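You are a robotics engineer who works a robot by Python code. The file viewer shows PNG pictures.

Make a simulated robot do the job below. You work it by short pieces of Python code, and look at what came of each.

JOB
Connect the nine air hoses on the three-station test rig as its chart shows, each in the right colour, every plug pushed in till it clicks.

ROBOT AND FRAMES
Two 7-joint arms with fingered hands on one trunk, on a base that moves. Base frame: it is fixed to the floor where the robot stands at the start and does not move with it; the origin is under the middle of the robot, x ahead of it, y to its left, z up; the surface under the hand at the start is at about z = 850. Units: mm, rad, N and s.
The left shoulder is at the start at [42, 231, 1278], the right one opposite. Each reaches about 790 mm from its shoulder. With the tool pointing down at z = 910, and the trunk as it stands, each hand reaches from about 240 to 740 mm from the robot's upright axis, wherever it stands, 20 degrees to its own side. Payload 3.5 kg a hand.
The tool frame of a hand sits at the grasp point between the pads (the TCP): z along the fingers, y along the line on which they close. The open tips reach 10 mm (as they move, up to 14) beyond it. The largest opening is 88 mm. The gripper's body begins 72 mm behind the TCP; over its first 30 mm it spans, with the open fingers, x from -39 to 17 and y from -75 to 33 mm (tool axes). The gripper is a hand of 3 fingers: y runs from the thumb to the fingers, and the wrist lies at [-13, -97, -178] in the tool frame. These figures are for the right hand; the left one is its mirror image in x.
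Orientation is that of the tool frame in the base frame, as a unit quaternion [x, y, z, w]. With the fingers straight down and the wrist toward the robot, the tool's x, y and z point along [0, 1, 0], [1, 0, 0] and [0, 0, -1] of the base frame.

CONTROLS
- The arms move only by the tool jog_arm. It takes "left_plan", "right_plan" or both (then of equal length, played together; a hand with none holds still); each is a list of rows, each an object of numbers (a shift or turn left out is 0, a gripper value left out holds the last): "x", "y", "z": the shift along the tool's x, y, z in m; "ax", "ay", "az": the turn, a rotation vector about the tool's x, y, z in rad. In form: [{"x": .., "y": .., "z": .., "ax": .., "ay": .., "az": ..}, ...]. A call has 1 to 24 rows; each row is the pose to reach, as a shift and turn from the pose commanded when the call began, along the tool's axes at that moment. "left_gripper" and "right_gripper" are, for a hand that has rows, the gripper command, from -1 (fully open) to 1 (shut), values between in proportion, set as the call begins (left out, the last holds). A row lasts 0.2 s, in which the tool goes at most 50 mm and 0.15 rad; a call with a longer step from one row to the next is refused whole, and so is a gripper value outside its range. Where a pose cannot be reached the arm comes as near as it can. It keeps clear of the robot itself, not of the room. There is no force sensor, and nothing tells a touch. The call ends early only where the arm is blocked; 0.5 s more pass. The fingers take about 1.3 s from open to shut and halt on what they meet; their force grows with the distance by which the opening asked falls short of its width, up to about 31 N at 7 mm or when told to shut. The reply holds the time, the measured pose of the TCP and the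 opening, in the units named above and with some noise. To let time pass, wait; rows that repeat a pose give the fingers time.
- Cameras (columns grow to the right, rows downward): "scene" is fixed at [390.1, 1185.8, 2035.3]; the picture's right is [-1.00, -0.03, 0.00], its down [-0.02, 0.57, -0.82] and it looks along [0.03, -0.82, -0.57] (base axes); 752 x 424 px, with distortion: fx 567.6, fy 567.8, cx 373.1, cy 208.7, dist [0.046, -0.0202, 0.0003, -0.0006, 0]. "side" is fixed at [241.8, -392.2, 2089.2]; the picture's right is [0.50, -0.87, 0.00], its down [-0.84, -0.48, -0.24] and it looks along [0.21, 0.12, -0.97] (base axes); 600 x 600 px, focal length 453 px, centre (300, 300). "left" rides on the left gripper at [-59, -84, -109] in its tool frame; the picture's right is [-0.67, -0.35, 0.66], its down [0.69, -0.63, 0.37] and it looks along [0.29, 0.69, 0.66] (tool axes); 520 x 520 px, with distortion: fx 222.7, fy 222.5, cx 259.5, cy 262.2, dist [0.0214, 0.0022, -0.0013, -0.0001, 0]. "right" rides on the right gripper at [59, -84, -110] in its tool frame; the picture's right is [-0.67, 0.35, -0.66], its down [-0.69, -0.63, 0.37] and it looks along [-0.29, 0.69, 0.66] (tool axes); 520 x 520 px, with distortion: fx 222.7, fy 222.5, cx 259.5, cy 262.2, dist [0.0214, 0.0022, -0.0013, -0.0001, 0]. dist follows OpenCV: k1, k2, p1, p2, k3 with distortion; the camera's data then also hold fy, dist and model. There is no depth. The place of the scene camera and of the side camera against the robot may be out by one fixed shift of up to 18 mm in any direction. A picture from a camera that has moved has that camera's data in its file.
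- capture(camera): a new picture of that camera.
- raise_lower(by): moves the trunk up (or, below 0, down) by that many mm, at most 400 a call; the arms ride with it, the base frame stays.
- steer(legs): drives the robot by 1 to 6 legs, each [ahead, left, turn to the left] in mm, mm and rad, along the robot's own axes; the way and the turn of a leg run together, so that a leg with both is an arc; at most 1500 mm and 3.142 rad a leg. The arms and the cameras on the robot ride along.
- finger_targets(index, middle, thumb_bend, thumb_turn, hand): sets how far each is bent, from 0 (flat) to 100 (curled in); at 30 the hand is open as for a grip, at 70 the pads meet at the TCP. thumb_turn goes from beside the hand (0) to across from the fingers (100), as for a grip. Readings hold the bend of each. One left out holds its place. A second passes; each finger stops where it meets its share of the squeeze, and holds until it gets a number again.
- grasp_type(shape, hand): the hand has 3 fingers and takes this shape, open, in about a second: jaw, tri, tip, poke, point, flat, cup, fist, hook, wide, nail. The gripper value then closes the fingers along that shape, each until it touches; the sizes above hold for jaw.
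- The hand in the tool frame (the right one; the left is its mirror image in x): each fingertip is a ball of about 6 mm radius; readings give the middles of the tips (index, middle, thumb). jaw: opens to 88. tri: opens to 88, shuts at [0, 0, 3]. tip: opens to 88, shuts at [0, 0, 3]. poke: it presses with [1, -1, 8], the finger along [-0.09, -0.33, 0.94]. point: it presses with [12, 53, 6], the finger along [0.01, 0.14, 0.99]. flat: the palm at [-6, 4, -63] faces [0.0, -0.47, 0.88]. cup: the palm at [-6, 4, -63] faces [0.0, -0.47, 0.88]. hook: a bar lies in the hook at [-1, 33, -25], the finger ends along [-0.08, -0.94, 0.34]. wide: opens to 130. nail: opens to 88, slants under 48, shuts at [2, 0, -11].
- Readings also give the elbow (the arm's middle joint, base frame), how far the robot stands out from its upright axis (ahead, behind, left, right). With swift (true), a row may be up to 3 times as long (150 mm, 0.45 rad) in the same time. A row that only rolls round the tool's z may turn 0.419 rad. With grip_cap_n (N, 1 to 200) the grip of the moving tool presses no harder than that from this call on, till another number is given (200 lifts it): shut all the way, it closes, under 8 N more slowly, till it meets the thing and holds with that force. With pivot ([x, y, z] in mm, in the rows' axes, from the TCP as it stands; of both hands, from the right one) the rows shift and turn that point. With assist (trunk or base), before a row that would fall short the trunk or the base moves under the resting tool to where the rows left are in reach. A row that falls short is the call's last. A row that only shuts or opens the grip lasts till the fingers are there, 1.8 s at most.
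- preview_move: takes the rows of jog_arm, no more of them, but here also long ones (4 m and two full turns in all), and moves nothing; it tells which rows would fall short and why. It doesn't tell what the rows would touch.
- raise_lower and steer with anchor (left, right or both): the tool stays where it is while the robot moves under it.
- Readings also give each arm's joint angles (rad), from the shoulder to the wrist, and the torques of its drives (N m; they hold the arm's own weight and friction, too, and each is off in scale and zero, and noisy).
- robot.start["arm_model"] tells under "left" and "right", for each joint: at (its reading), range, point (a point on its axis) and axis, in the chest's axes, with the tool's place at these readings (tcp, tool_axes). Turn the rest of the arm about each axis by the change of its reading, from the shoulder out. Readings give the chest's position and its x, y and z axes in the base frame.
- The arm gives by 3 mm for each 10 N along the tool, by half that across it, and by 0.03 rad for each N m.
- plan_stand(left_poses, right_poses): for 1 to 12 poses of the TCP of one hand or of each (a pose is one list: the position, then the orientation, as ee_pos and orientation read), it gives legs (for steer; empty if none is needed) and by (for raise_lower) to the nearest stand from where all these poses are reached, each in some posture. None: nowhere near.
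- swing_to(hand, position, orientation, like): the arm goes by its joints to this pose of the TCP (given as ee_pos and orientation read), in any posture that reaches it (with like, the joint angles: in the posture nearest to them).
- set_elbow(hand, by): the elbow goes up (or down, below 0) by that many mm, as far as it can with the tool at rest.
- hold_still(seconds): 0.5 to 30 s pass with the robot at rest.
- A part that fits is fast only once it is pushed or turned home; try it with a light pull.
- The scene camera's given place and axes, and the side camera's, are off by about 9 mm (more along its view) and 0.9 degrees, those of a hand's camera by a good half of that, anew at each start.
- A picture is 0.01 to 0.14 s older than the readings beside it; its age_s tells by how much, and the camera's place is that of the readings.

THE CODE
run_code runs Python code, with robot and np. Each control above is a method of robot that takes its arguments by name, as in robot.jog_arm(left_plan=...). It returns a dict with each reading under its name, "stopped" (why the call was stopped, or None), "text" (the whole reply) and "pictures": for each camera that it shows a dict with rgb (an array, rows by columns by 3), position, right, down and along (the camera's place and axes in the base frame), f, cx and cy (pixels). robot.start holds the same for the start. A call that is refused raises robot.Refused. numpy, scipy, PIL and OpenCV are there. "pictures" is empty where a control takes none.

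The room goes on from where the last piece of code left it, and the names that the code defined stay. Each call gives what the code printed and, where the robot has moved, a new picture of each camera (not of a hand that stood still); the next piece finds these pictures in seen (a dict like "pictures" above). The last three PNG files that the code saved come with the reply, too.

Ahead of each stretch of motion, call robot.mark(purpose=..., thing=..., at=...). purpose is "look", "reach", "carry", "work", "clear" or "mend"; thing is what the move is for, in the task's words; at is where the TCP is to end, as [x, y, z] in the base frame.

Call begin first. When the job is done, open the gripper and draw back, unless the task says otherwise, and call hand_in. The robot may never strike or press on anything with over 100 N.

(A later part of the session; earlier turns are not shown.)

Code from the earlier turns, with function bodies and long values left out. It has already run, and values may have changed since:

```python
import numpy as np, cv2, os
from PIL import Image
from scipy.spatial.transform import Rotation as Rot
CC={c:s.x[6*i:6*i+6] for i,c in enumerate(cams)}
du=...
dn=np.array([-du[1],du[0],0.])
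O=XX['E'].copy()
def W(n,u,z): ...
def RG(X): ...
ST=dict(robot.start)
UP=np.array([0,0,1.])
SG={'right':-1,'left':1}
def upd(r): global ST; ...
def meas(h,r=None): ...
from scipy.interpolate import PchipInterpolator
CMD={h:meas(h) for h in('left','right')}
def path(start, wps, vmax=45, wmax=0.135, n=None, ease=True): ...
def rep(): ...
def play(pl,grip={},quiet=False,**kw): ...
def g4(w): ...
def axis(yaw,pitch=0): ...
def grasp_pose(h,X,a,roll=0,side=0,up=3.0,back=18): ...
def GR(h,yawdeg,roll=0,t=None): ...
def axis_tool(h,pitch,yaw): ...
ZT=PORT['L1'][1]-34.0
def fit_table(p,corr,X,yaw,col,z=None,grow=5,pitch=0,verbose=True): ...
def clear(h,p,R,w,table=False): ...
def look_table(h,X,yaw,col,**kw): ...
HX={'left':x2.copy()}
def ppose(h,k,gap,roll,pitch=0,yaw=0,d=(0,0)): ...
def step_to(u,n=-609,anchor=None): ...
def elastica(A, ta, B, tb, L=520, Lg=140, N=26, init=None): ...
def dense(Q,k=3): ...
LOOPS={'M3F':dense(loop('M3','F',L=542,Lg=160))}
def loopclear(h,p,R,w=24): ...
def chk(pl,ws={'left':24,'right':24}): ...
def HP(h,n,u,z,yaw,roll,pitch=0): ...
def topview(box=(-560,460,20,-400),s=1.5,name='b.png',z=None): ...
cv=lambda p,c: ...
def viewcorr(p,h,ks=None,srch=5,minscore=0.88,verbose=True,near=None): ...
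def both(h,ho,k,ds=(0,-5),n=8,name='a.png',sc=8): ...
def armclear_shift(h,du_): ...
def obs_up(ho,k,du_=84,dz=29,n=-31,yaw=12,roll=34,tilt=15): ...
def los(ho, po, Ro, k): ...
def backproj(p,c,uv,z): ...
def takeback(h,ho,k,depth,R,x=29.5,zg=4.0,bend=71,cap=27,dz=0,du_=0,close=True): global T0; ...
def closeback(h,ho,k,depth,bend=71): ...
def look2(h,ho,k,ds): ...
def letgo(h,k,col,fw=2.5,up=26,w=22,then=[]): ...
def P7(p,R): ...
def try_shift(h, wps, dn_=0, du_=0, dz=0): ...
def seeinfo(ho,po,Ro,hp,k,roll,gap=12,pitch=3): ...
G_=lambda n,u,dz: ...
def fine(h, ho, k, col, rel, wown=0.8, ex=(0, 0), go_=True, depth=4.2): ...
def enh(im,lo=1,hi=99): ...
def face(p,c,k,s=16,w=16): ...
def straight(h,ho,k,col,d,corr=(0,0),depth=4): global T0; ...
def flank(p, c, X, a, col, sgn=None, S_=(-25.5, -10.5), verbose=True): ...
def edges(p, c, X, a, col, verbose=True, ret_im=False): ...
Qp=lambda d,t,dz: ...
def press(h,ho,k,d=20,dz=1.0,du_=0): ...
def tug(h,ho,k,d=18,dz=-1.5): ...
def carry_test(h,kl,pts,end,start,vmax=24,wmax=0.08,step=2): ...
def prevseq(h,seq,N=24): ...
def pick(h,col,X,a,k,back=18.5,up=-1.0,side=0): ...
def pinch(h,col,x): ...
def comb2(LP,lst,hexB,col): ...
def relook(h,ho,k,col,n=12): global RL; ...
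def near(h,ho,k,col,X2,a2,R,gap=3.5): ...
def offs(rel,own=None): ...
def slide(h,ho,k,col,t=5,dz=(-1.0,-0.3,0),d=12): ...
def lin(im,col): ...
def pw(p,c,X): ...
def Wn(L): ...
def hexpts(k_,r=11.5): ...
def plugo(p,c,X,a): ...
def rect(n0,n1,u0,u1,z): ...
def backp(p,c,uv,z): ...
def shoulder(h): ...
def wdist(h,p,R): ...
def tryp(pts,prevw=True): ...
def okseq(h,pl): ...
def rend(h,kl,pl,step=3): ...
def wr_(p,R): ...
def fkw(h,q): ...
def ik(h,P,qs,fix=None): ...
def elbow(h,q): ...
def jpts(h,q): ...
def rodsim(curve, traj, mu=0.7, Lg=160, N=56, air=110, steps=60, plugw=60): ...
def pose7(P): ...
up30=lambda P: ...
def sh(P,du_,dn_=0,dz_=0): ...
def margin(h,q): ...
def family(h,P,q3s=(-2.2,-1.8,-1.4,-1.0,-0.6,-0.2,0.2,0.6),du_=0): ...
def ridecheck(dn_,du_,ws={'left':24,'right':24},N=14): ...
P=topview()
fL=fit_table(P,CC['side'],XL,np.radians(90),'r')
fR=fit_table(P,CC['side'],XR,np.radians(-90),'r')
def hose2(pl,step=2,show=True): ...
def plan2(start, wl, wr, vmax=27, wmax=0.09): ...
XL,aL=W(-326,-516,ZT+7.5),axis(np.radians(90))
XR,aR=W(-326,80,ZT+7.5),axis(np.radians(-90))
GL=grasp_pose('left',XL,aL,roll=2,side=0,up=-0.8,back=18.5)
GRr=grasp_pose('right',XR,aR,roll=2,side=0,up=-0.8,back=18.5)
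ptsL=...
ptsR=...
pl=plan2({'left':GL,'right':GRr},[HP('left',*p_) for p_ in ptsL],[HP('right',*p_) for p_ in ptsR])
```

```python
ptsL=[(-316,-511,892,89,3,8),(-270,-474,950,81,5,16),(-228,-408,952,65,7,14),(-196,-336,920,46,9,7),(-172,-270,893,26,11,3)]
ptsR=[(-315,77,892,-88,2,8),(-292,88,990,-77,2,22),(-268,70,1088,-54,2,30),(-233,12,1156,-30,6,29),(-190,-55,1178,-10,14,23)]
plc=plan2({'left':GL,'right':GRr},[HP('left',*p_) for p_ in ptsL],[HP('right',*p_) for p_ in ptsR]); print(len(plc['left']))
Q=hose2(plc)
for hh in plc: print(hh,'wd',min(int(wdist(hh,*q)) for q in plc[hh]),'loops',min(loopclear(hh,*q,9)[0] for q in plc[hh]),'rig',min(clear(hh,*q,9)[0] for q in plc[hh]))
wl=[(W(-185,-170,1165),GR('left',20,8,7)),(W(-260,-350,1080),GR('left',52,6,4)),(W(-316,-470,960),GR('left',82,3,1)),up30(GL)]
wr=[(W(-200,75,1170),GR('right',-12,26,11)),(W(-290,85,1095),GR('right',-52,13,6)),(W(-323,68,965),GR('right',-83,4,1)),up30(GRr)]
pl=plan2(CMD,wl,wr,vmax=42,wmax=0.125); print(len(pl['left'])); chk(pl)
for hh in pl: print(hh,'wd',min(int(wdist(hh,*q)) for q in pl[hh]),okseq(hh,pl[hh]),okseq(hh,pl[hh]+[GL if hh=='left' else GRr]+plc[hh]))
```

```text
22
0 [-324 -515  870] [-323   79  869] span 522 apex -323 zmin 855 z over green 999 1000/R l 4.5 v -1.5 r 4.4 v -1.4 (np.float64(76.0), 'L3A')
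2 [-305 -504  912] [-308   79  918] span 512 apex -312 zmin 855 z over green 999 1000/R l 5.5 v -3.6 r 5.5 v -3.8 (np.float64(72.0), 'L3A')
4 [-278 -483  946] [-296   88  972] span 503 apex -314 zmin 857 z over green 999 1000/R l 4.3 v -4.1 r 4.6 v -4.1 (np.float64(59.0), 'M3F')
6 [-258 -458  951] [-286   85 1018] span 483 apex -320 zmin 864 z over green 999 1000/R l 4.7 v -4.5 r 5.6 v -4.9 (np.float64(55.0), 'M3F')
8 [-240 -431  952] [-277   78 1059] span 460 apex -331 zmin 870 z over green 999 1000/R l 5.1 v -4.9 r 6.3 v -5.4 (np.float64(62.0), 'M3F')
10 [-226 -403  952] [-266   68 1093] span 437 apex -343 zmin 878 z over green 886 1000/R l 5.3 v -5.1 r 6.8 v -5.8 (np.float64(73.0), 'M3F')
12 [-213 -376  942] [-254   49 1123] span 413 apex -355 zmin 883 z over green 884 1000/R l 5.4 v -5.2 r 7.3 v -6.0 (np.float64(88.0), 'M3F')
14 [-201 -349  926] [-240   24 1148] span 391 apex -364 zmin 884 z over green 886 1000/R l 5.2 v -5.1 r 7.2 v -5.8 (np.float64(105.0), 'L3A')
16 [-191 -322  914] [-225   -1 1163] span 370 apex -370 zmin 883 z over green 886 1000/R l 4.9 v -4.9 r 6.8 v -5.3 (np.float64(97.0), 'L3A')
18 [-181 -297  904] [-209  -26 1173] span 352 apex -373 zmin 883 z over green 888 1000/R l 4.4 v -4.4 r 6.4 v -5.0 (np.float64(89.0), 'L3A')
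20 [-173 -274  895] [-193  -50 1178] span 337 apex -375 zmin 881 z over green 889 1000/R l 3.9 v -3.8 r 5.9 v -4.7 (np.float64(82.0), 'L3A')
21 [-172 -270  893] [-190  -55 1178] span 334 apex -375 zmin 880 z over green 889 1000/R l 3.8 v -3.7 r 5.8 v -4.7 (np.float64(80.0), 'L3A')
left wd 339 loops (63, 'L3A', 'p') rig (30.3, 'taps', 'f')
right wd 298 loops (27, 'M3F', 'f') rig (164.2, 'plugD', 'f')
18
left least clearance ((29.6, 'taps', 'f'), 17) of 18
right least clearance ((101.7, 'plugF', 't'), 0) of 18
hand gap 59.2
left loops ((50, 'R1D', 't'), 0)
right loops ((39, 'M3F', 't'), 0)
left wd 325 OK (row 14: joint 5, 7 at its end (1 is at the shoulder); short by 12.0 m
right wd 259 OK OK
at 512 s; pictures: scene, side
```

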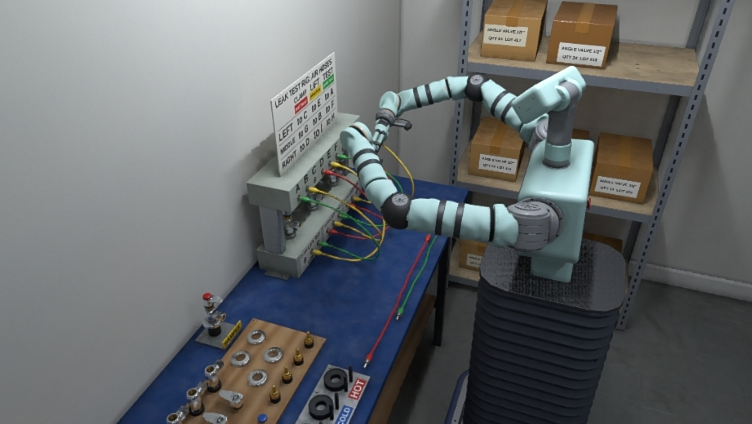

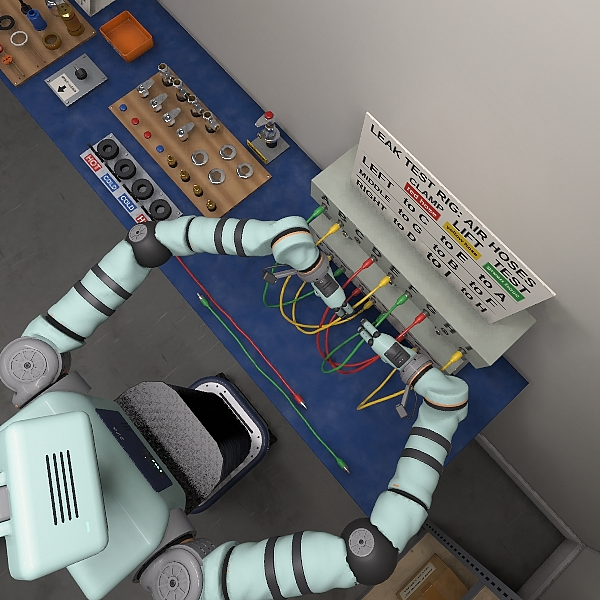

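```python
import inspect
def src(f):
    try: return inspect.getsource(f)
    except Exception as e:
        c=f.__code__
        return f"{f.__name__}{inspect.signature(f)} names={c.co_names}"
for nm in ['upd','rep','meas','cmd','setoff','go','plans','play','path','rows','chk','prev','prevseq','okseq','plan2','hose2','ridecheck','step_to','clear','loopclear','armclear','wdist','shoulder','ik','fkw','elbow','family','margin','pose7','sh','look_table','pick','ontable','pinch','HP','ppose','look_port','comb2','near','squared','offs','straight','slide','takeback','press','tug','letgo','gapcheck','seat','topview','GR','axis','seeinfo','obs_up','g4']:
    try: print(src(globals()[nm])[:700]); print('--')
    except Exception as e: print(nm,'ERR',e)
```

```text
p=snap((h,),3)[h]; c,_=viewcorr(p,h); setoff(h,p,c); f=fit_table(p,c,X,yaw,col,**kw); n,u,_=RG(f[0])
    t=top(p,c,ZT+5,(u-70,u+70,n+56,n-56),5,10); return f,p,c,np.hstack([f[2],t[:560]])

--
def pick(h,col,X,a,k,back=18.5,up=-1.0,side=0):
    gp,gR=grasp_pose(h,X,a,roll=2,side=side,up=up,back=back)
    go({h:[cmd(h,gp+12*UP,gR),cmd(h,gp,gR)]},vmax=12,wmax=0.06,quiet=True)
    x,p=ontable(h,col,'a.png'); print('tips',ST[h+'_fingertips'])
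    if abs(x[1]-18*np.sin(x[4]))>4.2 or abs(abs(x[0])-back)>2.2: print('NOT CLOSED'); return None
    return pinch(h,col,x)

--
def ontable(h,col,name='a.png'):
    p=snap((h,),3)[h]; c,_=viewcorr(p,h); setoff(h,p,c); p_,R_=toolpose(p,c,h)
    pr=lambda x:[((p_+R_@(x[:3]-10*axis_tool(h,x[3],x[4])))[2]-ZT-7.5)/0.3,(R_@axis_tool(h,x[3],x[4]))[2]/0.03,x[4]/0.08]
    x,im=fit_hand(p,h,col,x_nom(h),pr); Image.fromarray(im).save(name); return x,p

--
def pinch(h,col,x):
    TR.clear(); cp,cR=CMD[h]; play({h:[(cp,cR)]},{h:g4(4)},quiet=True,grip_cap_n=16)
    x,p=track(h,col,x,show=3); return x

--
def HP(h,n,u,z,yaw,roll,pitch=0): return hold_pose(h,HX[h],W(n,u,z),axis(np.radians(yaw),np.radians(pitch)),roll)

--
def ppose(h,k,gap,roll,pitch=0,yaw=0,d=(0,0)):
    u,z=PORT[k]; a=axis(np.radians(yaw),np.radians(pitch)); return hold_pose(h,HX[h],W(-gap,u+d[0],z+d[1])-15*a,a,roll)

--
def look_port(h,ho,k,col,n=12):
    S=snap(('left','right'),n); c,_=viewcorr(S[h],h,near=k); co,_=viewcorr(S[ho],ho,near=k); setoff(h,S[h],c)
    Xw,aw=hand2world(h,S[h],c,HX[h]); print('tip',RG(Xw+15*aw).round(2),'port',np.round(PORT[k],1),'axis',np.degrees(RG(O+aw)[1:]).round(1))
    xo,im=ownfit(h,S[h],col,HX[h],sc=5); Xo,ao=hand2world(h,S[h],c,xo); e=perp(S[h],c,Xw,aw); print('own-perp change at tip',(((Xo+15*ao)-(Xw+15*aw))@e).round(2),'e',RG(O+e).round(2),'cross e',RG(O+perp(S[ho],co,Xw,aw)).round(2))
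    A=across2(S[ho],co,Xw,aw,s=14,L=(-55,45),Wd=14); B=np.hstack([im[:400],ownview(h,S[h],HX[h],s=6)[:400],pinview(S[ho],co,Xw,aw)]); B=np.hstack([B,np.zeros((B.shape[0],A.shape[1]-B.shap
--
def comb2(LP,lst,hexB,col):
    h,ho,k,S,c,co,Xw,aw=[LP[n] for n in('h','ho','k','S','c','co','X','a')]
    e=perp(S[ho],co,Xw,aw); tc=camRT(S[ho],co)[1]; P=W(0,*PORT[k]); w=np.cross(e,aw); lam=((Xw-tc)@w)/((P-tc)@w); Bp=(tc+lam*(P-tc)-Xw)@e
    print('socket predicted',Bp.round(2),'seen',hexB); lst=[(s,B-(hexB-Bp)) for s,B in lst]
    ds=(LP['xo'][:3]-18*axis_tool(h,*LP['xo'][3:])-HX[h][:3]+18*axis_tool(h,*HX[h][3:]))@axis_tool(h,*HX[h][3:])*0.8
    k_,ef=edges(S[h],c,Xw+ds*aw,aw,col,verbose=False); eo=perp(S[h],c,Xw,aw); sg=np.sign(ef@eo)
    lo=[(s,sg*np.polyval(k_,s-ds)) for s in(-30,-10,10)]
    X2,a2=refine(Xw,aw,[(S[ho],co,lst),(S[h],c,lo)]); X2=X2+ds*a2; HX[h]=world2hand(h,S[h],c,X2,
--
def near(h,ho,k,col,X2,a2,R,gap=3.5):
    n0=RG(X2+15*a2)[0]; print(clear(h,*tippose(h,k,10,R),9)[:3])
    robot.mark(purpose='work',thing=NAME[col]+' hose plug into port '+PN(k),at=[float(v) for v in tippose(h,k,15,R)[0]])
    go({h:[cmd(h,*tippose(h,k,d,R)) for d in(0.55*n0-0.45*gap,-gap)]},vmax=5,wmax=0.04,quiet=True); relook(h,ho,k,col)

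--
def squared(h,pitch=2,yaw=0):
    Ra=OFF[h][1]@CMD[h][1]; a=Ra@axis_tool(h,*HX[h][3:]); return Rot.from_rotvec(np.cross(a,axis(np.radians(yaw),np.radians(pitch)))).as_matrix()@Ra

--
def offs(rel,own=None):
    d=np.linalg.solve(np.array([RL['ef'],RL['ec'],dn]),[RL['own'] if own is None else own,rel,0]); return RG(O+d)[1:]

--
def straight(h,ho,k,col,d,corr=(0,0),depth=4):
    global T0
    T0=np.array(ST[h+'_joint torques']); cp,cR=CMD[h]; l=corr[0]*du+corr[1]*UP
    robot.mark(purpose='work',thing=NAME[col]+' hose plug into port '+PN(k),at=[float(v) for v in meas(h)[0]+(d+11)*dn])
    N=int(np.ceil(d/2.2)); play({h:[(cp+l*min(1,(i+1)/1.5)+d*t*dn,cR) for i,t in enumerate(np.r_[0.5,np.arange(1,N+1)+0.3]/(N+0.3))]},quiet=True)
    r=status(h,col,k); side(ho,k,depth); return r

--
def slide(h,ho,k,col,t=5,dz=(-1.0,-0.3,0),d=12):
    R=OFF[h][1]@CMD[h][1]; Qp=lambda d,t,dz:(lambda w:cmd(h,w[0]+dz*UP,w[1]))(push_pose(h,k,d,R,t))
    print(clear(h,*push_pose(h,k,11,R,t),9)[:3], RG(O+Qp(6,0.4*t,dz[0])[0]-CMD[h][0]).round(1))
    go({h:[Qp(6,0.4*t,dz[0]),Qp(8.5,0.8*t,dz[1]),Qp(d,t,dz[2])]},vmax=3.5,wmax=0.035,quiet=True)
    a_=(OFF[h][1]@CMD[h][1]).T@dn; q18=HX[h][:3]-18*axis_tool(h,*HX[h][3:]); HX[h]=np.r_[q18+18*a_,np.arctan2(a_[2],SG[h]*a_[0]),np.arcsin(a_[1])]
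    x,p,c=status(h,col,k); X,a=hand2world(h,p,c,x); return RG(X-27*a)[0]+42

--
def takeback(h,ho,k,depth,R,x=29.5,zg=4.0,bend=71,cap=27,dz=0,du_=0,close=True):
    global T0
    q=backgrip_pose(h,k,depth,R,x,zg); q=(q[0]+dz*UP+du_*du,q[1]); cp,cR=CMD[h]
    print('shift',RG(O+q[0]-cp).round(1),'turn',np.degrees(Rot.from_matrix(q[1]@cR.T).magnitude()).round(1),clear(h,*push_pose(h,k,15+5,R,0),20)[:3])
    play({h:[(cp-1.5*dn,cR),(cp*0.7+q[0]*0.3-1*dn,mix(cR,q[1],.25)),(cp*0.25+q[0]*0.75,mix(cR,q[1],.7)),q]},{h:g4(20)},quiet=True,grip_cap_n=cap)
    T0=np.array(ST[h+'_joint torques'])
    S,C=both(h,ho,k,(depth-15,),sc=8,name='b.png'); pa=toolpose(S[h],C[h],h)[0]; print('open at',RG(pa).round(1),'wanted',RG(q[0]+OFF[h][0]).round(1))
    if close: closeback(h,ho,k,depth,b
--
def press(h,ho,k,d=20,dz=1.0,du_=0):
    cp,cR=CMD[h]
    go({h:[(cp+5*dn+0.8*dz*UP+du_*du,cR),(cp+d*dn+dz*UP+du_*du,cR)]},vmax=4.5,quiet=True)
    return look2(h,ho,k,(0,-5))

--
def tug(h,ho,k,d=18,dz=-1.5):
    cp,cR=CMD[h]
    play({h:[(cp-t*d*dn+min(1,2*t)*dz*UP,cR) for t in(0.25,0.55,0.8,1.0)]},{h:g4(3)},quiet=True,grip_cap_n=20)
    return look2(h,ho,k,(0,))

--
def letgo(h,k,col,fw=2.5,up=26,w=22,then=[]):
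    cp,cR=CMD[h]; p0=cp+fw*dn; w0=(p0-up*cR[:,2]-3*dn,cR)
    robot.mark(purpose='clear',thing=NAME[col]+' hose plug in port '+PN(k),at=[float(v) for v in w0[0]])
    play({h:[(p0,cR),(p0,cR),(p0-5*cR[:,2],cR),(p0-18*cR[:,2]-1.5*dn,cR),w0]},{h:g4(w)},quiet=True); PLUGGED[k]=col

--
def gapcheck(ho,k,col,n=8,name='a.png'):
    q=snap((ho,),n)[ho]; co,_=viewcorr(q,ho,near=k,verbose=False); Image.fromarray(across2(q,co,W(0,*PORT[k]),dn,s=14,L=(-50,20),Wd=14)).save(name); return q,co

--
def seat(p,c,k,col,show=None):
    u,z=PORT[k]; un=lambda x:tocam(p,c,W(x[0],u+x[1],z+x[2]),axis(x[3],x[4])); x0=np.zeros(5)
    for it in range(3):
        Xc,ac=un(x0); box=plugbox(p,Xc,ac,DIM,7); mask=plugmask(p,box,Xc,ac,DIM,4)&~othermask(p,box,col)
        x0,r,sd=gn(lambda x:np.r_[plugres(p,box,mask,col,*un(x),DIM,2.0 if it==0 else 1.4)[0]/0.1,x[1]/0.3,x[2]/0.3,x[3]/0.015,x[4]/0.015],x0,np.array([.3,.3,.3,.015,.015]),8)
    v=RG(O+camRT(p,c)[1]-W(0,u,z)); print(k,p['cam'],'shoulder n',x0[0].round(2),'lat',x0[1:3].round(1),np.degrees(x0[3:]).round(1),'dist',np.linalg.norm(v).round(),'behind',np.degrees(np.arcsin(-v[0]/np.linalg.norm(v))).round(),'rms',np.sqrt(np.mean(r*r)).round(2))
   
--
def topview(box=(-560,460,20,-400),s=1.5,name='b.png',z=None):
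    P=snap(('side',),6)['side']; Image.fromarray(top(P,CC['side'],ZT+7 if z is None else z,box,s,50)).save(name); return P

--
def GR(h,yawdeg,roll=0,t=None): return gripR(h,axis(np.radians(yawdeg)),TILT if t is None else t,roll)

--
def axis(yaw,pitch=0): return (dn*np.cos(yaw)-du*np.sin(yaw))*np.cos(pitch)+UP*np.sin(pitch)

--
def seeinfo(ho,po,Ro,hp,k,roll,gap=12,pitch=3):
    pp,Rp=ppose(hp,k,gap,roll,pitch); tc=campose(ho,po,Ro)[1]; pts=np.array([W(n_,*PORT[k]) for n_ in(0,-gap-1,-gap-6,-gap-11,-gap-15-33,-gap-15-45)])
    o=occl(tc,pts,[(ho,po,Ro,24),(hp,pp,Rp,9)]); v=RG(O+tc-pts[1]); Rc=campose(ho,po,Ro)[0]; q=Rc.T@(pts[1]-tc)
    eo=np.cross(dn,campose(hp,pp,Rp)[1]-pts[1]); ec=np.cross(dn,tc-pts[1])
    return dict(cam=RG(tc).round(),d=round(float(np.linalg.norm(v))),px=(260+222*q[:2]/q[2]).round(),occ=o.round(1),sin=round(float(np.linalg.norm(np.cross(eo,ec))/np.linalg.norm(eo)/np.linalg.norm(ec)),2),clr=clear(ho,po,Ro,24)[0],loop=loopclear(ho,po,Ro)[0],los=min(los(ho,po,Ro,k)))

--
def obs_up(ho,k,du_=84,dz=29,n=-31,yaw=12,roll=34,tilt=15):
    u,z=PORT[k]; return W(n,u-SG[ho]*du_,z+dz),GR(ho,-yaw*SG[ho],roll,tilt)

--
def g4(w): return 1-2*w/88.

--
at 512 s; pictures: none, as the robot has not moved
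```

```python
print('GL',RG(GL[0]).round(),'GR',RG(GRr[0]).round())
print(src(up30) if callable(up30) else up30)
print('pick'); family('left',GL,q3s=(-1.8,-1.4,-1.0,-0.6,-0.2,0.2,0.6))
print('L1 from base (-611,-74)'); family('left',sh(ppose('left','L1',12,12,3),-9,98),q3s=(-1.8,-1.4,-1.0,-0.6,-0.2,0.2,0.6))
print({k:(L.min(0).round(),L.max(0).round()) for k,L in LOOPS.items()})
print('shoulder',RG(shoulder('left')).round(),RG(shoulder('right')).round())
```

```text
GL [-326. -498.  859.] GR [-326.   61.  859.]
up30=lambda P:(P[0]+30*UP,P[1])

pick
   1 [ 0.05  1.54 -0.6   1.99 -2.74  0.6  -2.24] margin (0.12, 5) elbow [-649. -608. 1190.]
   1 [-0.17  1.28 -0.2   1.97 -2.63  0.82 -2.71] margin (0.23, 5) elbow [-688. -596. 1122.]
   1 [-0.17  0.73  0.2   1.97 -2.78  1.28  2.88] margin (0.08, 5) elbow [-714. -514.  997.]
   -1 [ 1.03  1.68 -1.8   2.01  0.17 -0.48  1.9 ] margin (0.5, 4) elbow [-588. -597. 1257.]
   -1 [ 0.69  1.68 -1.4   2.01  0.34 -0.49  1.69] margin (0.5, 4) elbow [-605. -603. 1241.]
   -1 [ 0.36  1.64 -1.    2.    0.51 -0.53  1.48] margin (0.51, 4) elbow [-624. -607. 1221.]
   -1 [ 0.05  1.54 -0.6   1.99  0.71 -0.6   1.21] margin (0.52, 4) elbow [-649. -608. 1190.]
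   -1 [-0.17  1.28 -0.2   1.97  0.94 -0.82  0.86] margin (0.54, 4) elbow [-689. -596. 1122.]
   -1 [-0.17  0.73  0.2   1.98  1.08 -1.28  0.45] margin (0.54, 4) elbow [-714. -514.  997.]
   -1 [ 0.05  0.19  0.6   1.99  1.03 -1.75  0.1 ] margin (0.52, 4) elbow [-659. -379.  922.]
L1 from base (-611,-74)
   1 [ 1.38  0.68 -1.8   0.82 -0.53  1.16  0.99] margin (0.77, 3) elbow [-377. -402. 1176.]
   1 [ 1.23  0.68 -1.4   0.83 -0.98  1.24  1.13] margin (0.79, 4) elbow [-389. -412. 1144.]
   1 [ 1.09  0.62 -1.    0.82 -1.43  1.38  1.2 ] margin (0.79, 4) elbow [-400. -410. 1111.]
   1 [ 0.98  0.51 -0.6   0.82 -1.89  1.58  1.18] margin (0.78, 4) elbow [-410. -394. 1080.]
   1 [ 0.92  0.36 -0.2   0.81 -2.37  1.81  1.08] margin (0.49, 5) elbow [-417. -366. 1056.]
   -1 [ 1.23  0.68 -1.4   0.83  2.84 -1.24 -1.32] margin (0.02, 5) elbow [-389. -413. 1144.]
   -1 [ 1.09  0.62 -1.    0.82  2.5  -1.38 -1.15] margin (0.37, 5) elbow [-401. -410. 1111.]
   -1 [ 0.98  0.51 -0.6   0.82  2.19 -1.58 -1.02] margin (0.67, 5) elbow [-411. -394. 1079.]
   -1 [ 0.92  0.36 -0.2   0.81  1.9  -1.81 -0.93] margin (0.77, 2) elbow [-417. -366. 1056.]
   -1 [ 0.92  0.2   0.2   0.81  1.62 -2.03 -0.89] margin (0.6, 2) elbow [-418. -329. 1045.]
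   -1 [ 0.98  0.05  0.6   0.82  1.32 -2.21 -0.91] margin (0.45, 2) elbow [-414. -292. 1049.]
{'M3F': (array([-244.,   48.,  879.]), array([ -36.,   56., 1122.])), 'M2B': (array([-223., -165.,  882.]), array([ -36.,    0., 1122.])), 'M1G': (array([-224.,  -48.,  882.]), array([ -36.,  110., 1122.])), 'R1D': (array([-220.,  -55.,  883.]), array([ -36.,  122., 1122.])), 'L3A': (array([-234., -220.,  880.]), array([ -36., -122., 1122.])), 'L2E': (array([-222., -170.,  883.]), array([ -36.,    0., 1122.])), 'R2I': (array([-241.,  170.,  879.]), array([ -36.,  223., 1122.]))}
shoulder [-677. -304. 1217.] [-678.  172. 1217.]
at 512 s; pictures: none, as the robot has not moved
```

```python
qL=np.array(ST['left_joint angles'])
def swingsim(h,q0,q1,N=25,show=False,w=23):
    out=[]; p0=fkw(h,q0)[0]; p1=fkw(h,q1)[0]; d=(p1-p0)/np.linalg.norm(p1-p0)
    for t in np.linspace(0,1,N):
        q=q0+t*(q1-q0); p,R=fkw(h,q); wr=RG(p+R@np.array([13*SG[h],-97,-178.])); el=elbow(h,q); P_=wr+np.linspace(0,1,10)[:,None]*(el-wr)
        ac=min(np.linalg.norm(P_[:,None]-L[None],axis=2).min()-48 for L in LOOPS.values())
        dev=np.linalg.norm((p-p0)-((p-p0)@d)*d)
        out.append((clear(h,p,R,w,True)[0][0],loopclear(h,p,R,w)[0][0],ac,dev,p[2]))
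        if show: print(round(t,2),RG(p).round(),'z',RG(O+R[:,2]).round(2),'el',el.round(),clear(h,p,R,w,True)[0],loopclear(h,p,R,w)[0],round(ac),round(dev))
    o=np.array(out); return o[:,0].min().round(),o[:,1].min().round(),o[:,2].min().round(),o[:,3].max().round(),o[:,4].min().round()
for dz in(60,120,200):
  for q3 in(-1.0,-0.6,-0.2,0.2):
    T=(GL[0]+dz*UP,GL[1]); q1,e=ik('left',T,np.array([0,1.2,q3,2,0.8,-0.8,0.9]),(2,q3)); print(dz,q1.round(2),round(e,1),swingsim('left',qL,q1))
```

```text
60 [ 0.44  1.81 -1.    2.12  0.71 -0.52  1.4 ] 0.0 (np.float64(34.0), np.float64(-6.0), np.float64(98.0), np.float64(93.0), np.float64(919.0))
60 [ 0.09  1.76 -0.6   2.1   0.82 -0.57  1.28] 0.0 (np.float64(34.0), np.float64(-7.0), np.float64(94.0), np.float64(113.0), np.float64(919.0))
60 [-0.19  1.59 -0.2   2.08  1.   -0.72  1.05] 0.0 (np.float64(34.0), np.float64(-3.0), np.float64(86.0), np.float64(143.0), np.float64(919.0))
60 [-0.19  0.98  0.2   2.08  1.21 -1.3   0.66] 0.0 (np.float64(34.0), np.float64(30.0), np.float64(71.0), np.float64(187.0), np.float64(919.0))
120 [ 0.56  1.97 -1.    2.19  1.   -0.51  1.22] 0.0 (np.float64(75.0), np.float64(22.0), np.float64(118.0), np.float64(105.0), np.float64(979.0))
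120 [ 0.15  1.99 -0.6   2.17  0.99 -0.48  1.25] 0.0 (np.float64(75.0), np.float64(19.0), np.float64(112.0), np.float64(118.0), np.float64(979.0))
120 [-0.36  2.16 -0.2   2.14  0.67 -0.33  1.61] 0.0 (np.float64(74.0), np.float64(0.0), np.float64(108.0), np.float64(120.0), np.float64(979.0))
120 [-0.36  1.51  0.2   2.14  1.29 -0.96  0.9 ] 0.0 (np.float64(72.0), np.float64(40.0), np.float64(94.0), np.float64(182.0), np.float64(979.0))
200 [ 0.76  2.13 -1.    2.23  1.51 -0.58  0.87] 0.0 (np.float64(98.0), np.float64(46.0), np.float64(142.0), np.float64(147.0), np.float64(1059.0))
200 [ 0.25  2.26 -0.6   2.2   1.48 -0.36  0.9 ] 0.0 (np.float64(98.0), np.float64(45.0), np.float64(130.0), np.float64(140.0), np.float64(1059.0))
200 [-0.11  2.28 -0.22  2.11  1.59 -0.46  0.93] 27.4 (np.float64(92.0), np.float64(44.0), np.float64(124.0), np.float64(169.0), np.float64(1052.0))
200 [-0.11  1.59  0.22  2.11  1.61 -1.3   0.97] 27.4 (np.float64(89.0), np.float64(46.0), np.float64(117.0), np.float64(220.0), np.float64(1052.0))
at 512 s; pictures: none, as the robot has not moved
```

```python
T=(GL[0]+70*UP,GL[1])
for q3 in(0.1,0.25,0.4):
    q1,e=ik('left',T,np.array([0,1.0,q3,2,1.2,-1.3,0.6]),(2,q3)); print(q1.round(2),e,elbow('left',q1).round(),swingsim('left',qL,q1))
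q1,e=ik('left',T,np.array([0,1.0,0.25,2,1.2,-1.3,0.6]),(2,0.25)); swingsim('left',qL,q1,N=21,show=True)
print([RG(p).round() for p,R in pl['left']])
print([RG(p).round() for p,R in pl['right']])
```

```text
[-0.24  1.25  0.1   2.09  1.19 -1.08  0.79] 2.186996827712403e-05 [-703. -595. 1122.] (np.float64(38.0), np.float64(22.0), np.float64(79.0), np.float64(175.0), np.float64(929.0))
[-0.17  0.93  0.25  2.1   1.24 -1.39  0.65] 3.479956389098139e-06 [-706. -554. 1043.] (np.float64(38.0), np.float64(40.0), np.float64(74.0), np.float64(193.0), np.float64(929.0))
[-0.06  0.63  0.4   2.11  1.25 -1.7   0.53] 1.5936626115762557e-05 [-688. -496.  979.] (np.float64(38.0), np.float64(46.0), np.float64(76.0), np.float64(212.0), np.float64(929.0))
0.0 [-144.  -29. 1152.] z [ 0.18  0.15 -0.97] el [-358. -348. 1240.] (97.8, 'plugE', 'f') (46, 'R1D', 't') 164 0
0.05 [-147.  -19. 1155.] z [ 0.18  0.33 -0.93] el [-361. -362. 1217.] (103.2, 'plugE', 'f') (50, 'R1D', 't') 143 6
0.1 [-147.  -16. 1165.] z [ 0.2   0.49 -0.85] el [-366. -376. 1195.] (107.2, 'plugE', 'f') (57, 'R1D', 't') 123 10
0.15 [-142.  -20. 1177.] z [ 0.24  0.63 -0.74] el [-374. -390. 1173.] (106.9, 'plugD', 't') (63, 'R1D', 't') 105 20
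0.2 [-134.  -33. 1191.] z [ 0.29  0.73 -0.62] el [-383. -404. 1152.] (102.5, 'plugD', 't') (67, 'R1D', 't') 88 37
0.25 [-122.  -55. 1202.] z [ 0.37  0.78 -0.5 ] el [-395. -417. 1133.] (97.7, 'plugD', 't') (72, 'R1D', 't') 77 61
0.3 [-108.  -84. 1210.] z [ 0.46  0.8  -0.4 ] el [-408. -430. 1114.] (95.1, 'plugD', 't') (72, 'L3A', 'w') 73 87
0.35 [ -94. -119. 1212.] z [ 0.55  0.77 -0.32] el [-423. -443. 1097.] (89.6, 'plugB', 't') (68, 'L3A', 'w') 77 114
0.4 [ -81. -160. 1208.] z [ 0.64  0.71 -0.28] el [-440. -455. 1081.] (71.7, 'plugB', 't') (63, 'M2B', 't') 87 140
0.45 [ -71. -203. 1196.] z [ 0.72  0.64 -0.27] el [-459. -467. 1067.] (58.1, 'plugA', 't') (49, 'L3A', 't') 102 162
0.5 [ -66. -248. 1178.] z [ 0.78  0.55 -0.29] el [-479. -479. 1055.] (45.9, 'plugA', 't') (40, 'L3A', 't') 121 179
0.55 [ -67. -291. 1155.] z [ 0.82  0.45 -0.35] el [-500. -489. 1044.] (55.2, 'beam', 'f') (63, 'L3A', 't') 142 190
0.6 [ -73. -333. 1127.] z [ 0.83  0.36 -0.43] el [-522. -499. 1036.] (80.8, 'beam', 'f') (101, 'L3A', 't') 165 194
0.65 [ -87. -370. 1097.] z [ 0.8   0.28 -0.52] el [-544. -509. 1029.] (116.6, 'beam', 'f') (122, 'L3A', 'c') 188 190
0.7 [-106. -403. 1065.] z [ 0.75  0.22 -0.63] el [-568. -517. 1025.] (155.6, 'beam', 'f') (145, 'L3A', 'c') 211 179
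0.75 [-132. -430. 1034.] z [ 0.67  0.16 -0.73] el [-591. -526. 1023.] (119.6, 'board', 't') (169, 'L3A', 'c') 235 162
0.8 [-164. -452. 1005.] z [ 0.56  0.12 -0.82] el [-615. -533. 1023.] (86.4, 'board', 't') (193, 'L3A', 'c') 257 138
0.85 [-199. -470.  980.] z [ 0.44  0.09 -0.89] el [-638. -539. 1025.] (63.6, 'board', 't') (218, 'L3A', 'c') 279 109
0.9 [-239. -482.  958.] z [ 0.31  0.06 -0.95] el [-662. -545. 1029.] (57.8, 'board', 'f') (243, 'L3A', 'c') 300 76
0.95 [-282. -491.  941.] z [ 0.17  0.03 -0.98] el [-684. -550. 1035.] (50.1, 'taps', 'f') (269, 'L3A', 'c') 320 39
1.0 [-326. -498.  929.] z [ 0.03 -0.   -1.  ] el [-706. -554. 1043.] (38.1, 'taps', 'f') (294, 'L3A', 'p') 338 0
[array([-147.,  -49., 1154.]), array([-158.,  -87., 1160.]), array([-170., -125., 1164.]), array([-182., -160., 1165.]), array([-193., -193., 1163.]), array([-205., -225., 1155.]), array([-218., -255., 1142.]), array([-231., -284., 1125.]), array([-243., -312., 1106.]), array([-256., -340., 1087.]), array([-268., -367., 1068.]), array([-281., -395., 1046.]), array([-294., -422., 1021.]), array([-306., -447.,  994.]), array([-315., -467.,  964.]), array([-321., -484.,  931.]), array([-325., -494.,  903.]), array([-326., -498.,  889.])]
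[array([-142.,   62., 1159.]), array([-160.,   67., 1166.]), array([-178.,   71., 1169.]), array([-195.,   74., 1170.]), array([-212.,   77., 1168.]), array([-229.,   80., 1162.]), array([-245.,   83., 1150.]), array([-261.,   85., 1136.]), array([-275.,   86., 1119.]), array([-287.,   85., 1101.]), array([-296.,   84., 1083.]), array([-304.,   81., 1060.]), array([-312.,   77., 1032.]), array([-319.,   73., 1002.]), array([-323.,   69.,  970.]), array([-325.,   65.,  934.]), array([-326.,   63.,  904.]), array([-326.,   61.,  889.])]
at 512 s; pictures: none, as the robot has not moved
```

```python
R0=CMD['left'][1]
for mid in[(-230,-110,1165),(-250,-160,1160),(-280,-200,1140),(-280,-260,1120)]:
    Pm=(W(*mid),R0); qm,e=ik('left',Pm,qL)
    for q3 in(0.15,0.3):
        q1,e1=ik('left',T,np.array([0,1.0,q3,2,1.2,-1.3,0.6]),(2,q3)); print(mid,qm.round(2),round(e,1),q3,swingsim('left',qm,q1))
    print(okseq('left',path(CMD['left'],[Pm])), round(wdist('left',*Pm)))
```

```text
(-230, -110, 1165) [ 1.4   0.91 -0.86  1.72 -1.69  1.33  2.22] 0.0 0.15 (np.float64(38.0), np.float64(87.0), np.float64(161.0), np.float64(165.0), np.float64(929.0))
(-230, -110, 1165) [ 1.4   0.91 -0.86  1.72 -1.69  1.33  2.22] 0.0 0.3 (np.float64(38.0), np.float64(109.0), np.float64(158.0), np.float64(196.0), np.float64(929.0))
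OK 449
(-250, -160, 1160) [ 1.3   1.06 -0.79  1.84 -1.62  1.34  2.17] 0.0 0.15 (np.float64(38.0), np.float64(101.0), np.float64(190.0), np.float64(156.0), np.float64(929.0))
(-250, -160, 1160) [ 1.3   1.06 -0.79  1.84 -1.62  1.34  2.17] 0.0 0.3 (np.float64(38.0), np.float64(109.0), np.float64(185.0), np.float64(188.0), np.float64(929.0))
OK 423
(-280, -200, 1140) [ 1.16  1.21 -0.73  1.98 -1.55  1.29  2.14] 0.0 0.15 (np.float64(38.0), np.float64(110.0), np.float64(213.0), np.float64(154.0), np.float64(929.0))
(-280, -200, 1140) [ 1.16  1.21 -0.73  1.98 -1.55  1.29  2.14] 0.0 0.3 (np.float64(38.0), np.float64(110.0), np.float64(208.0), np.float64(189.0), np.float64(929.0))
OK 389
(-280, -260, 1120) [ 1.02  1.36 -0.69  1.96 -1.42  1.28  1.91] 0.0 0.15 (np.float64(38.0), np.float64(100.0), np.float64(234.0), np.float64(141.0), np.float64(929.0))
(-280, -260, 1120) [ 1.02  1.36 -0.69  1.96 -1.42  1.28  1.91] 0.0 0.3 (np.float64(38.0), np.float64(100.0), np.float64(225.0), np.float64(174.0), np.float64(929.0))
OK 393
at 512 s; pictures: scene, side
```

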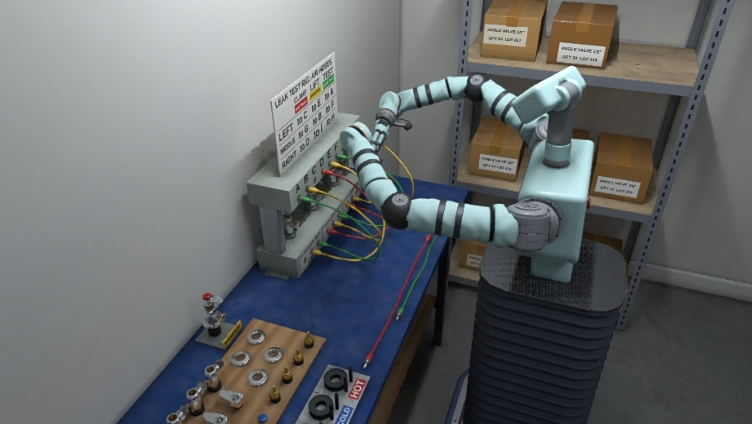

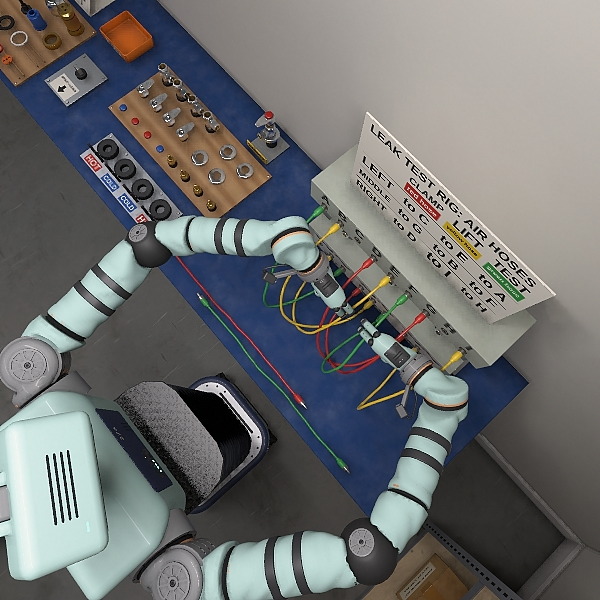

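```python
col='r'
Pm=(W(-250,-160,1160),R0)
plL=path(CMD['left'],[(W(-175,-70,1163),R0),Pm],n=12); plL=plL+[plL[-1]]*0
plL=path(CMD['left'],[(W(-175,-70,1163),R0),Pm],n=len(pl['right']))
pa={'left':plL,'right':pl['right']}; chk(pa); print(okseq('left',plL),okseq('right',pl['right']))
robot.mark(purpose='reach',thing='last red hose, both plugs',at=[float(v) for v in pl['right'][-1][0]])
play(pa,{'left':g4(22),'right':g4(22)},grip_cap_n=200)
qm=np.array(ST['left_joint angles']); T=(GL[0]+75*UP,GL[1])
for q3 in(0.15,0.25):
    q1,e1=ik('left',T,np.array([0,1.0,q3,2,1.2,-1.3,0.6]),(2,q3)); print(q1.round(2),swingsim('left',qm,q1))
```

```text
left least clearance ((97.6, 'plugE', 'f'), 0) of 18
right least clearance ((101.7, 'plugF', 't'), 0) of 18
hand gap 43.3
left loops ((44, 'R1D', 't'), 0)
right loops ((39, 'M3F', 't'), 0)
OK OK
left nuz [-248.2 -159.3 1161.1] err [1.8 0.7 1.1] rot(mrad) [0. 0. 0.] w 23.3 q [1.295, 1.063, -0.78, 1.843, -1.625, 1.342, 2.171] elbow [-430. -497. 1230.]
right nuz [-325.2   58.6  888. ] err [ 0.8 -2.9 -1. ] rot(mrad) [-1.  1. -3.] w 24.5 q [1.56, 0.822, -2.019, 2.271, 0.869, -1.534, 2.641] elbow [-387.  293. 1240.]
clock 516.4 chest [-716.9  -65.6 1219.2]
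[-0.23  1.17  0.15  2.1   1.22 -1.17  0.76] (np.float64(41.0), np.float64(105.0), np.float64(193.0), np.float64(155.0), np.float64(934.0))
[-0.17  0.95  0.25  2.1   1.25 -1.39  0.67] (np.float64(41.0), np.float64(112.0), np.float64(190.0), np.float64(177.0), np.float64(934.0))
at 516 s; pictures: scene, right, left, side
```

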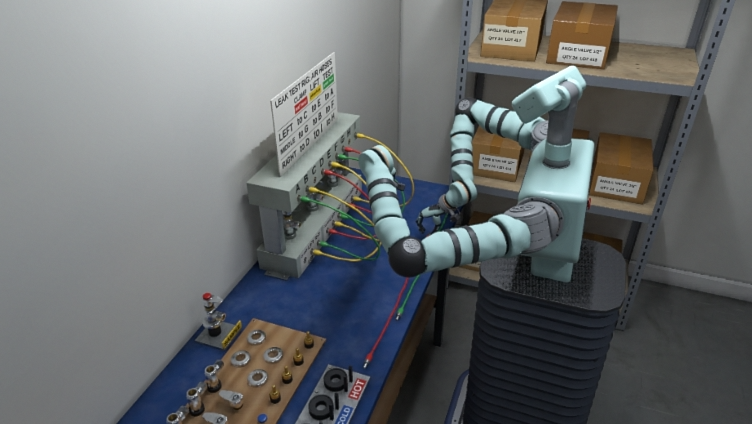

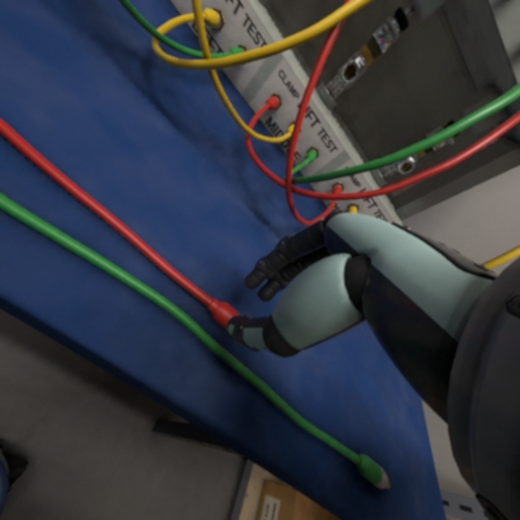

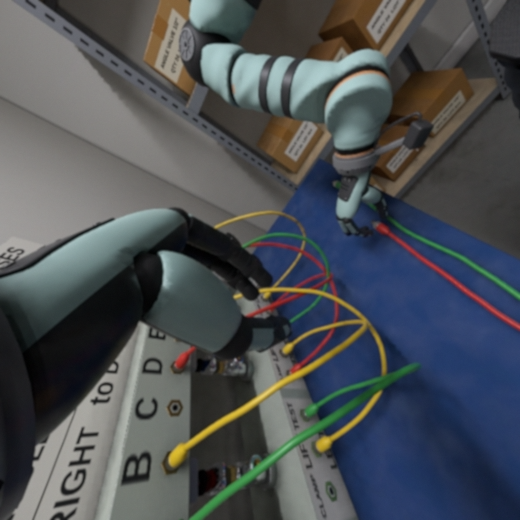

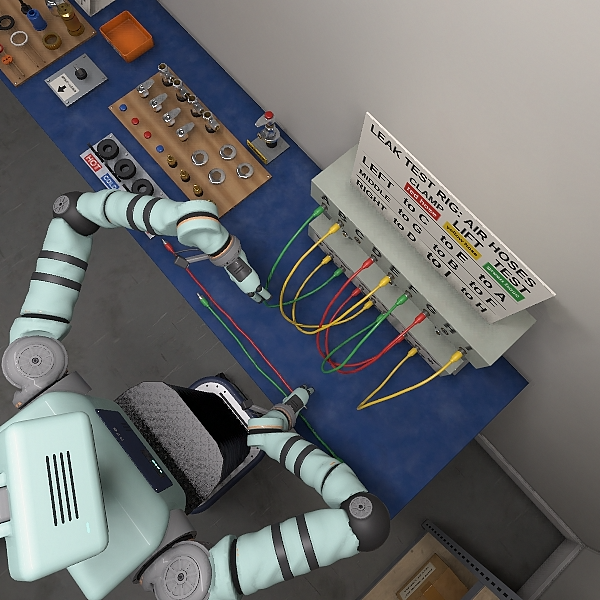

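```python
q1,e1=ik('left',T,np.array([0,1.0,0.2,2,1.2,-1.3,0.6]),(2,0.2)); print(q1.round(2))
robot.mark(purpose='reach',thing='last red hose, left plug',at=[float(v) for v in T[0]])
try:
    p7=pose7(T); r=upd(robot.swing_to(hand='left',position=p7[:3],orientation=p7[3:],like=[float(v) for v in q1])); print(r['text'][:300])
    CMD['left']=T; rep()
except robot.Refused as e: print('refused',e)
```

```text
[-0.2   1.06  0.2   2.1   1.24 -1.28  0.71]
clock: 520.0
left_ee_pos: [445.7, 144.4, 934.2]
left_orientation: [0.813, 0.582, 0.012, 0.014]
left_width: 23.3
left_shape: jaw
left_bend: [60.0, 60.0, 60.0, 100.0]
left_fingertips: [[-4.4, 16.7, 3.5], [9.6, 18.1, 2.5], [-0.1, -17.6, 2.0]]
left_joint angles: [-0.22, 1.105, 0.187, 2.107, 1.227, -1.23
left nuz [-325.7 -497.1  934.2] err [0.3 0.4 0.2] rot(mrad) [3. 2. 3.] w 23.3 q [-0.22, 1.105, 0.187, 2.107, 1.227, -1.236, 0.733] elbow [-709. -579. 1087.]
right nuz [-325.4   57.9  889.1] err [ 0.5 -3.6  0.1] rot(mrad) [-3. -0. -3.] w 24.5 q [1.56, 0.822, -2.019, 2.265, 0.869, -1.527, 2.635] elbow [-388.  295. 1240.]
clock 520.0 chest [-716.8  -67.6 1220.1]
at 520 s; pictures: scene, left, side
```

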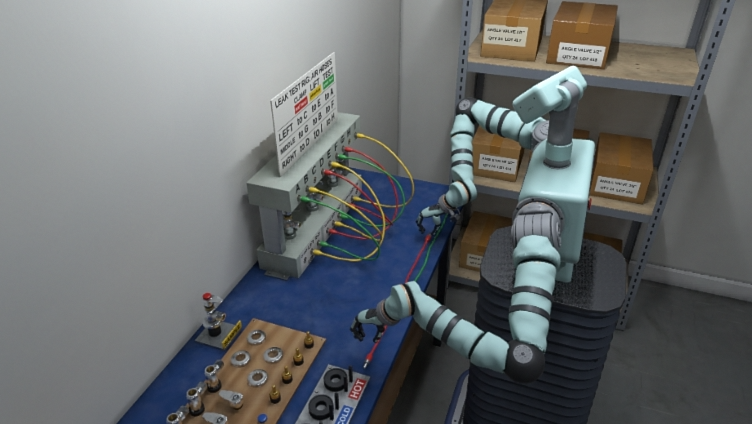

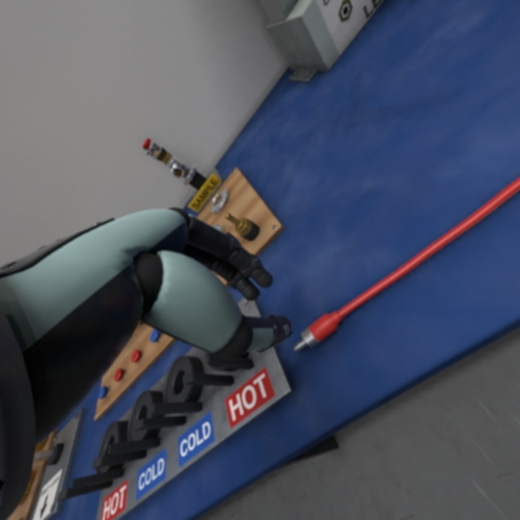

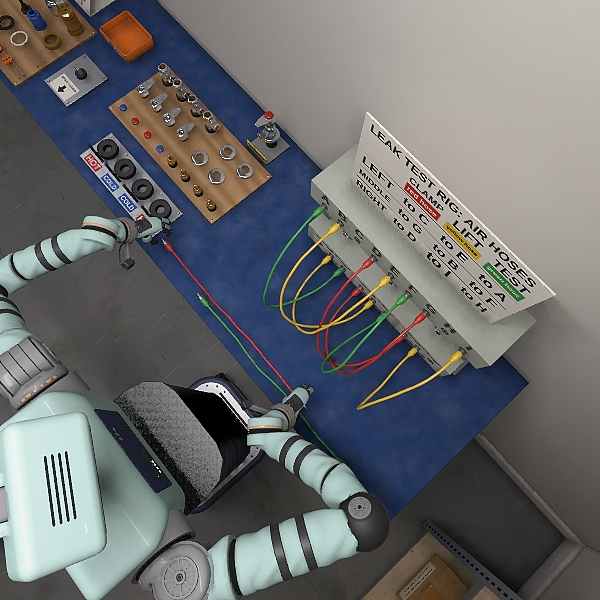

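```python
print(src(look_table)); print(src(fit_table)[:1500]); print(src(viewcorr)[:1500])
print('L',okseq('left',path(CMD['left'],[up30(GL),GL],vmax=30)+plc['left']))
print('R',okseq('right',path(CMD['right'],[GRr],vmax=30)+plc['right']))
```

```text
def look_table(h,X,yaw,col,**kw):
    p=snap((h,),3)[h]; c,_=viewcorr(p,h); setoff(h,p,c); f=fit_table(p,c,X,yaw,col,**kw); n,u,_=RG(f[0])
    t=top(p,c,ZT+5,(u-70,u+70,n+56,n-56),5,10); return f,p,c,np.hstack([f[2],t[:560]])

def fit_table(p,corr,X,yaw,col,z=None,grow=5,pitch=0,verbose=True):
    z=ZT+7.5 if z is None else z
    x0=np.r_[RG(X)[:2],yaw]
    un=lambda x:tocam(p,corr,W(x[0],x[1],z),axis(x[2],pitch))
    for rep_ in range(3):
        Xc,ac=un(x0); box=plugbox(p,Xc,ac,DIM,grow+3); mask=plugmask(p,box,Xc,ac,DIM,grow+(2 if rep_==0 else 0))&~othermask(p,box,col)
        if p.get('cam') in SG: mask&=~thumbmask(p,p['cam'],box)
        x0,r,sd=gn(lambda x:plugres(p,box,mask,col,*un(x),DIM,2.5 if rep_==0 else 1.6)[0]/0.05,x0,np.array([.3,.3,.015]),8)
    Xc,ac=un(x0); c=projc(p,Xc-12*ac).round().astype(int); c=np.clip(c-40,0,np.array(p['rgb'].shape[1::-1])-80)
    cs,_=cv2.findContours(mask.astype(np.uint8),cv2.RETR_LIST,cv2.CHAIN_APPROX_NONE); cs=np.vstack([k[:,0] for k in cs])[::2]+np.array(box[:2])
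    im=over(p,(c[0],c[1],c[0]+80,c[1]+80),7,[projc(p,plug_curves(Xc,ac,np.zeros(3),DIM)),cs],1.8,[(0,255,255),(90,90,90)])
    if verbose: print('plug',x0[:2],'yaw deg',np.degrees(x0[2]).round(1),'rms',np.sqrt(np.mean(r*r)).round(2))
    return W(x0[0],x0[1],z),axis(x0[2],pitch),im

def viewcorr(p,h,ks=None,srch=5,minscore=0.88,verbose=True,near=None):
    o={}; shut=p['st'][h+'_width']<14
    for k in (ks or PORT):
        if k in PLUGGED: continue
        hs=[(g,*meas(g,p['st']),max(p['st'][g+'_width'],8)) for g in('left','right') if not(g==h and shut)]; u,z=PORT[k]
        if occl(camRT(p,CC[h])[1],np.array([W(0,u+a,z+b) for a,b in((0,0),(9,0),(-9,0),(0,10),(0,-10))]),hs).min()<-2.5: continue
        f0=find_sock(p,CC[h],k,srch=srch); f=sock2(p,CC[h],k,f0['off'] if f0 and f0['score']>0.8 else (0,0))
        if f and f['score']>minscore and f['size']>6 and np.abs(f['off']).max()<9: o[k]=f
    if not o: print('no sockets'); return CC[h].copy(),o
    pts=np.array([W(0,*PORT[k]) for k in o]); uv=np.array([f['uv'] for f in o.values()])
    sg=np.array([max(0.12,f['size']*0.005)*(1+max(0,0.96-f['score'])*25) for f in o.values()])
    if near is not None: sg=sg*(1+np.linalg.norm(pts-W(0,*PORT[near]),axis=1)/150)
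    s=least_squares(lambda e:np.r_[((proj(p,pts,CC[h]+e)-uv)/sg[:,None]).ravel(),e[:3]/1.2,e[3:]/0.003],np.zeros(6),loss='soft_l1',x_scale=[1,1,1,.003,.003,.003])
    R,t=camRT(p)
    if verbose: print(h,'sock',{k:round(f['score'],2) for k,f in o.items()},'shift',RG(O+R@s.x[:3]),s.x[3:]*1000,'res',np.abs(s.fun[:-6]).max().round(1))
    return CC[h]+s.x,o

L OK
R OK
at 520 s; pictures: scene, side
```

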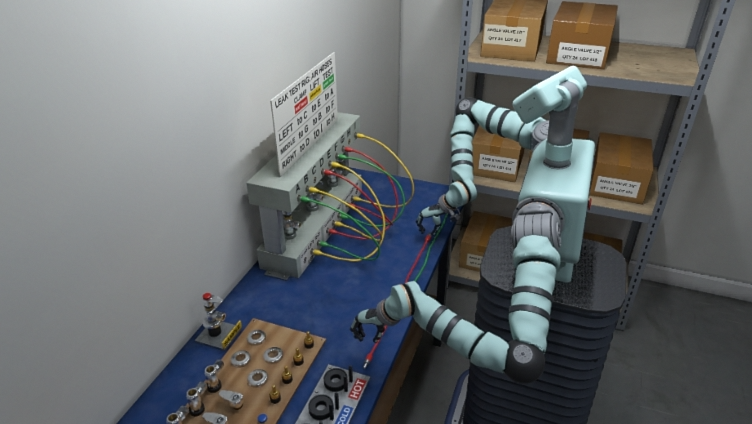

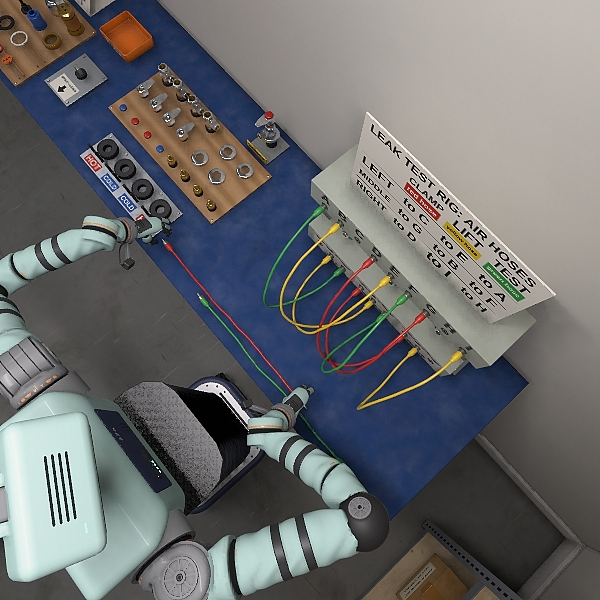

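```python
fL,pL_,cL_,imL=look_table('left',W(-326,-516,ZT+7.5),np.radians(90),'r'); Image.fromarray(imL).save('a.png')
fR,pR_,cR_,imR=look_table('right',W(-326,80,ZT+7.5),np.radians(-90),'r'); Image.fromarray(imR).save('b.png')
```

```text
left sock {'L1': 0.96} shift [-0.12  0.15 -0.11] [0.1  0.48 0.49] res 0.0
left actual [-326.52 -497.34  934.2 ] off [-0.55  0.16  0.18] [5.06 0.16 5.13]
plug [-326.61 -516.62] yaw deg 89.1 rms 1.04
no sockets
right actual [-325.59   59.85  888.99] off [ 0.38 -1.65 -0.03] [-5.68  0.61 -2.04]
plug [-325.76   82.12] yaw deg -88.3 rms 1.53
at 520 s; pictures: a.png, b.png
```

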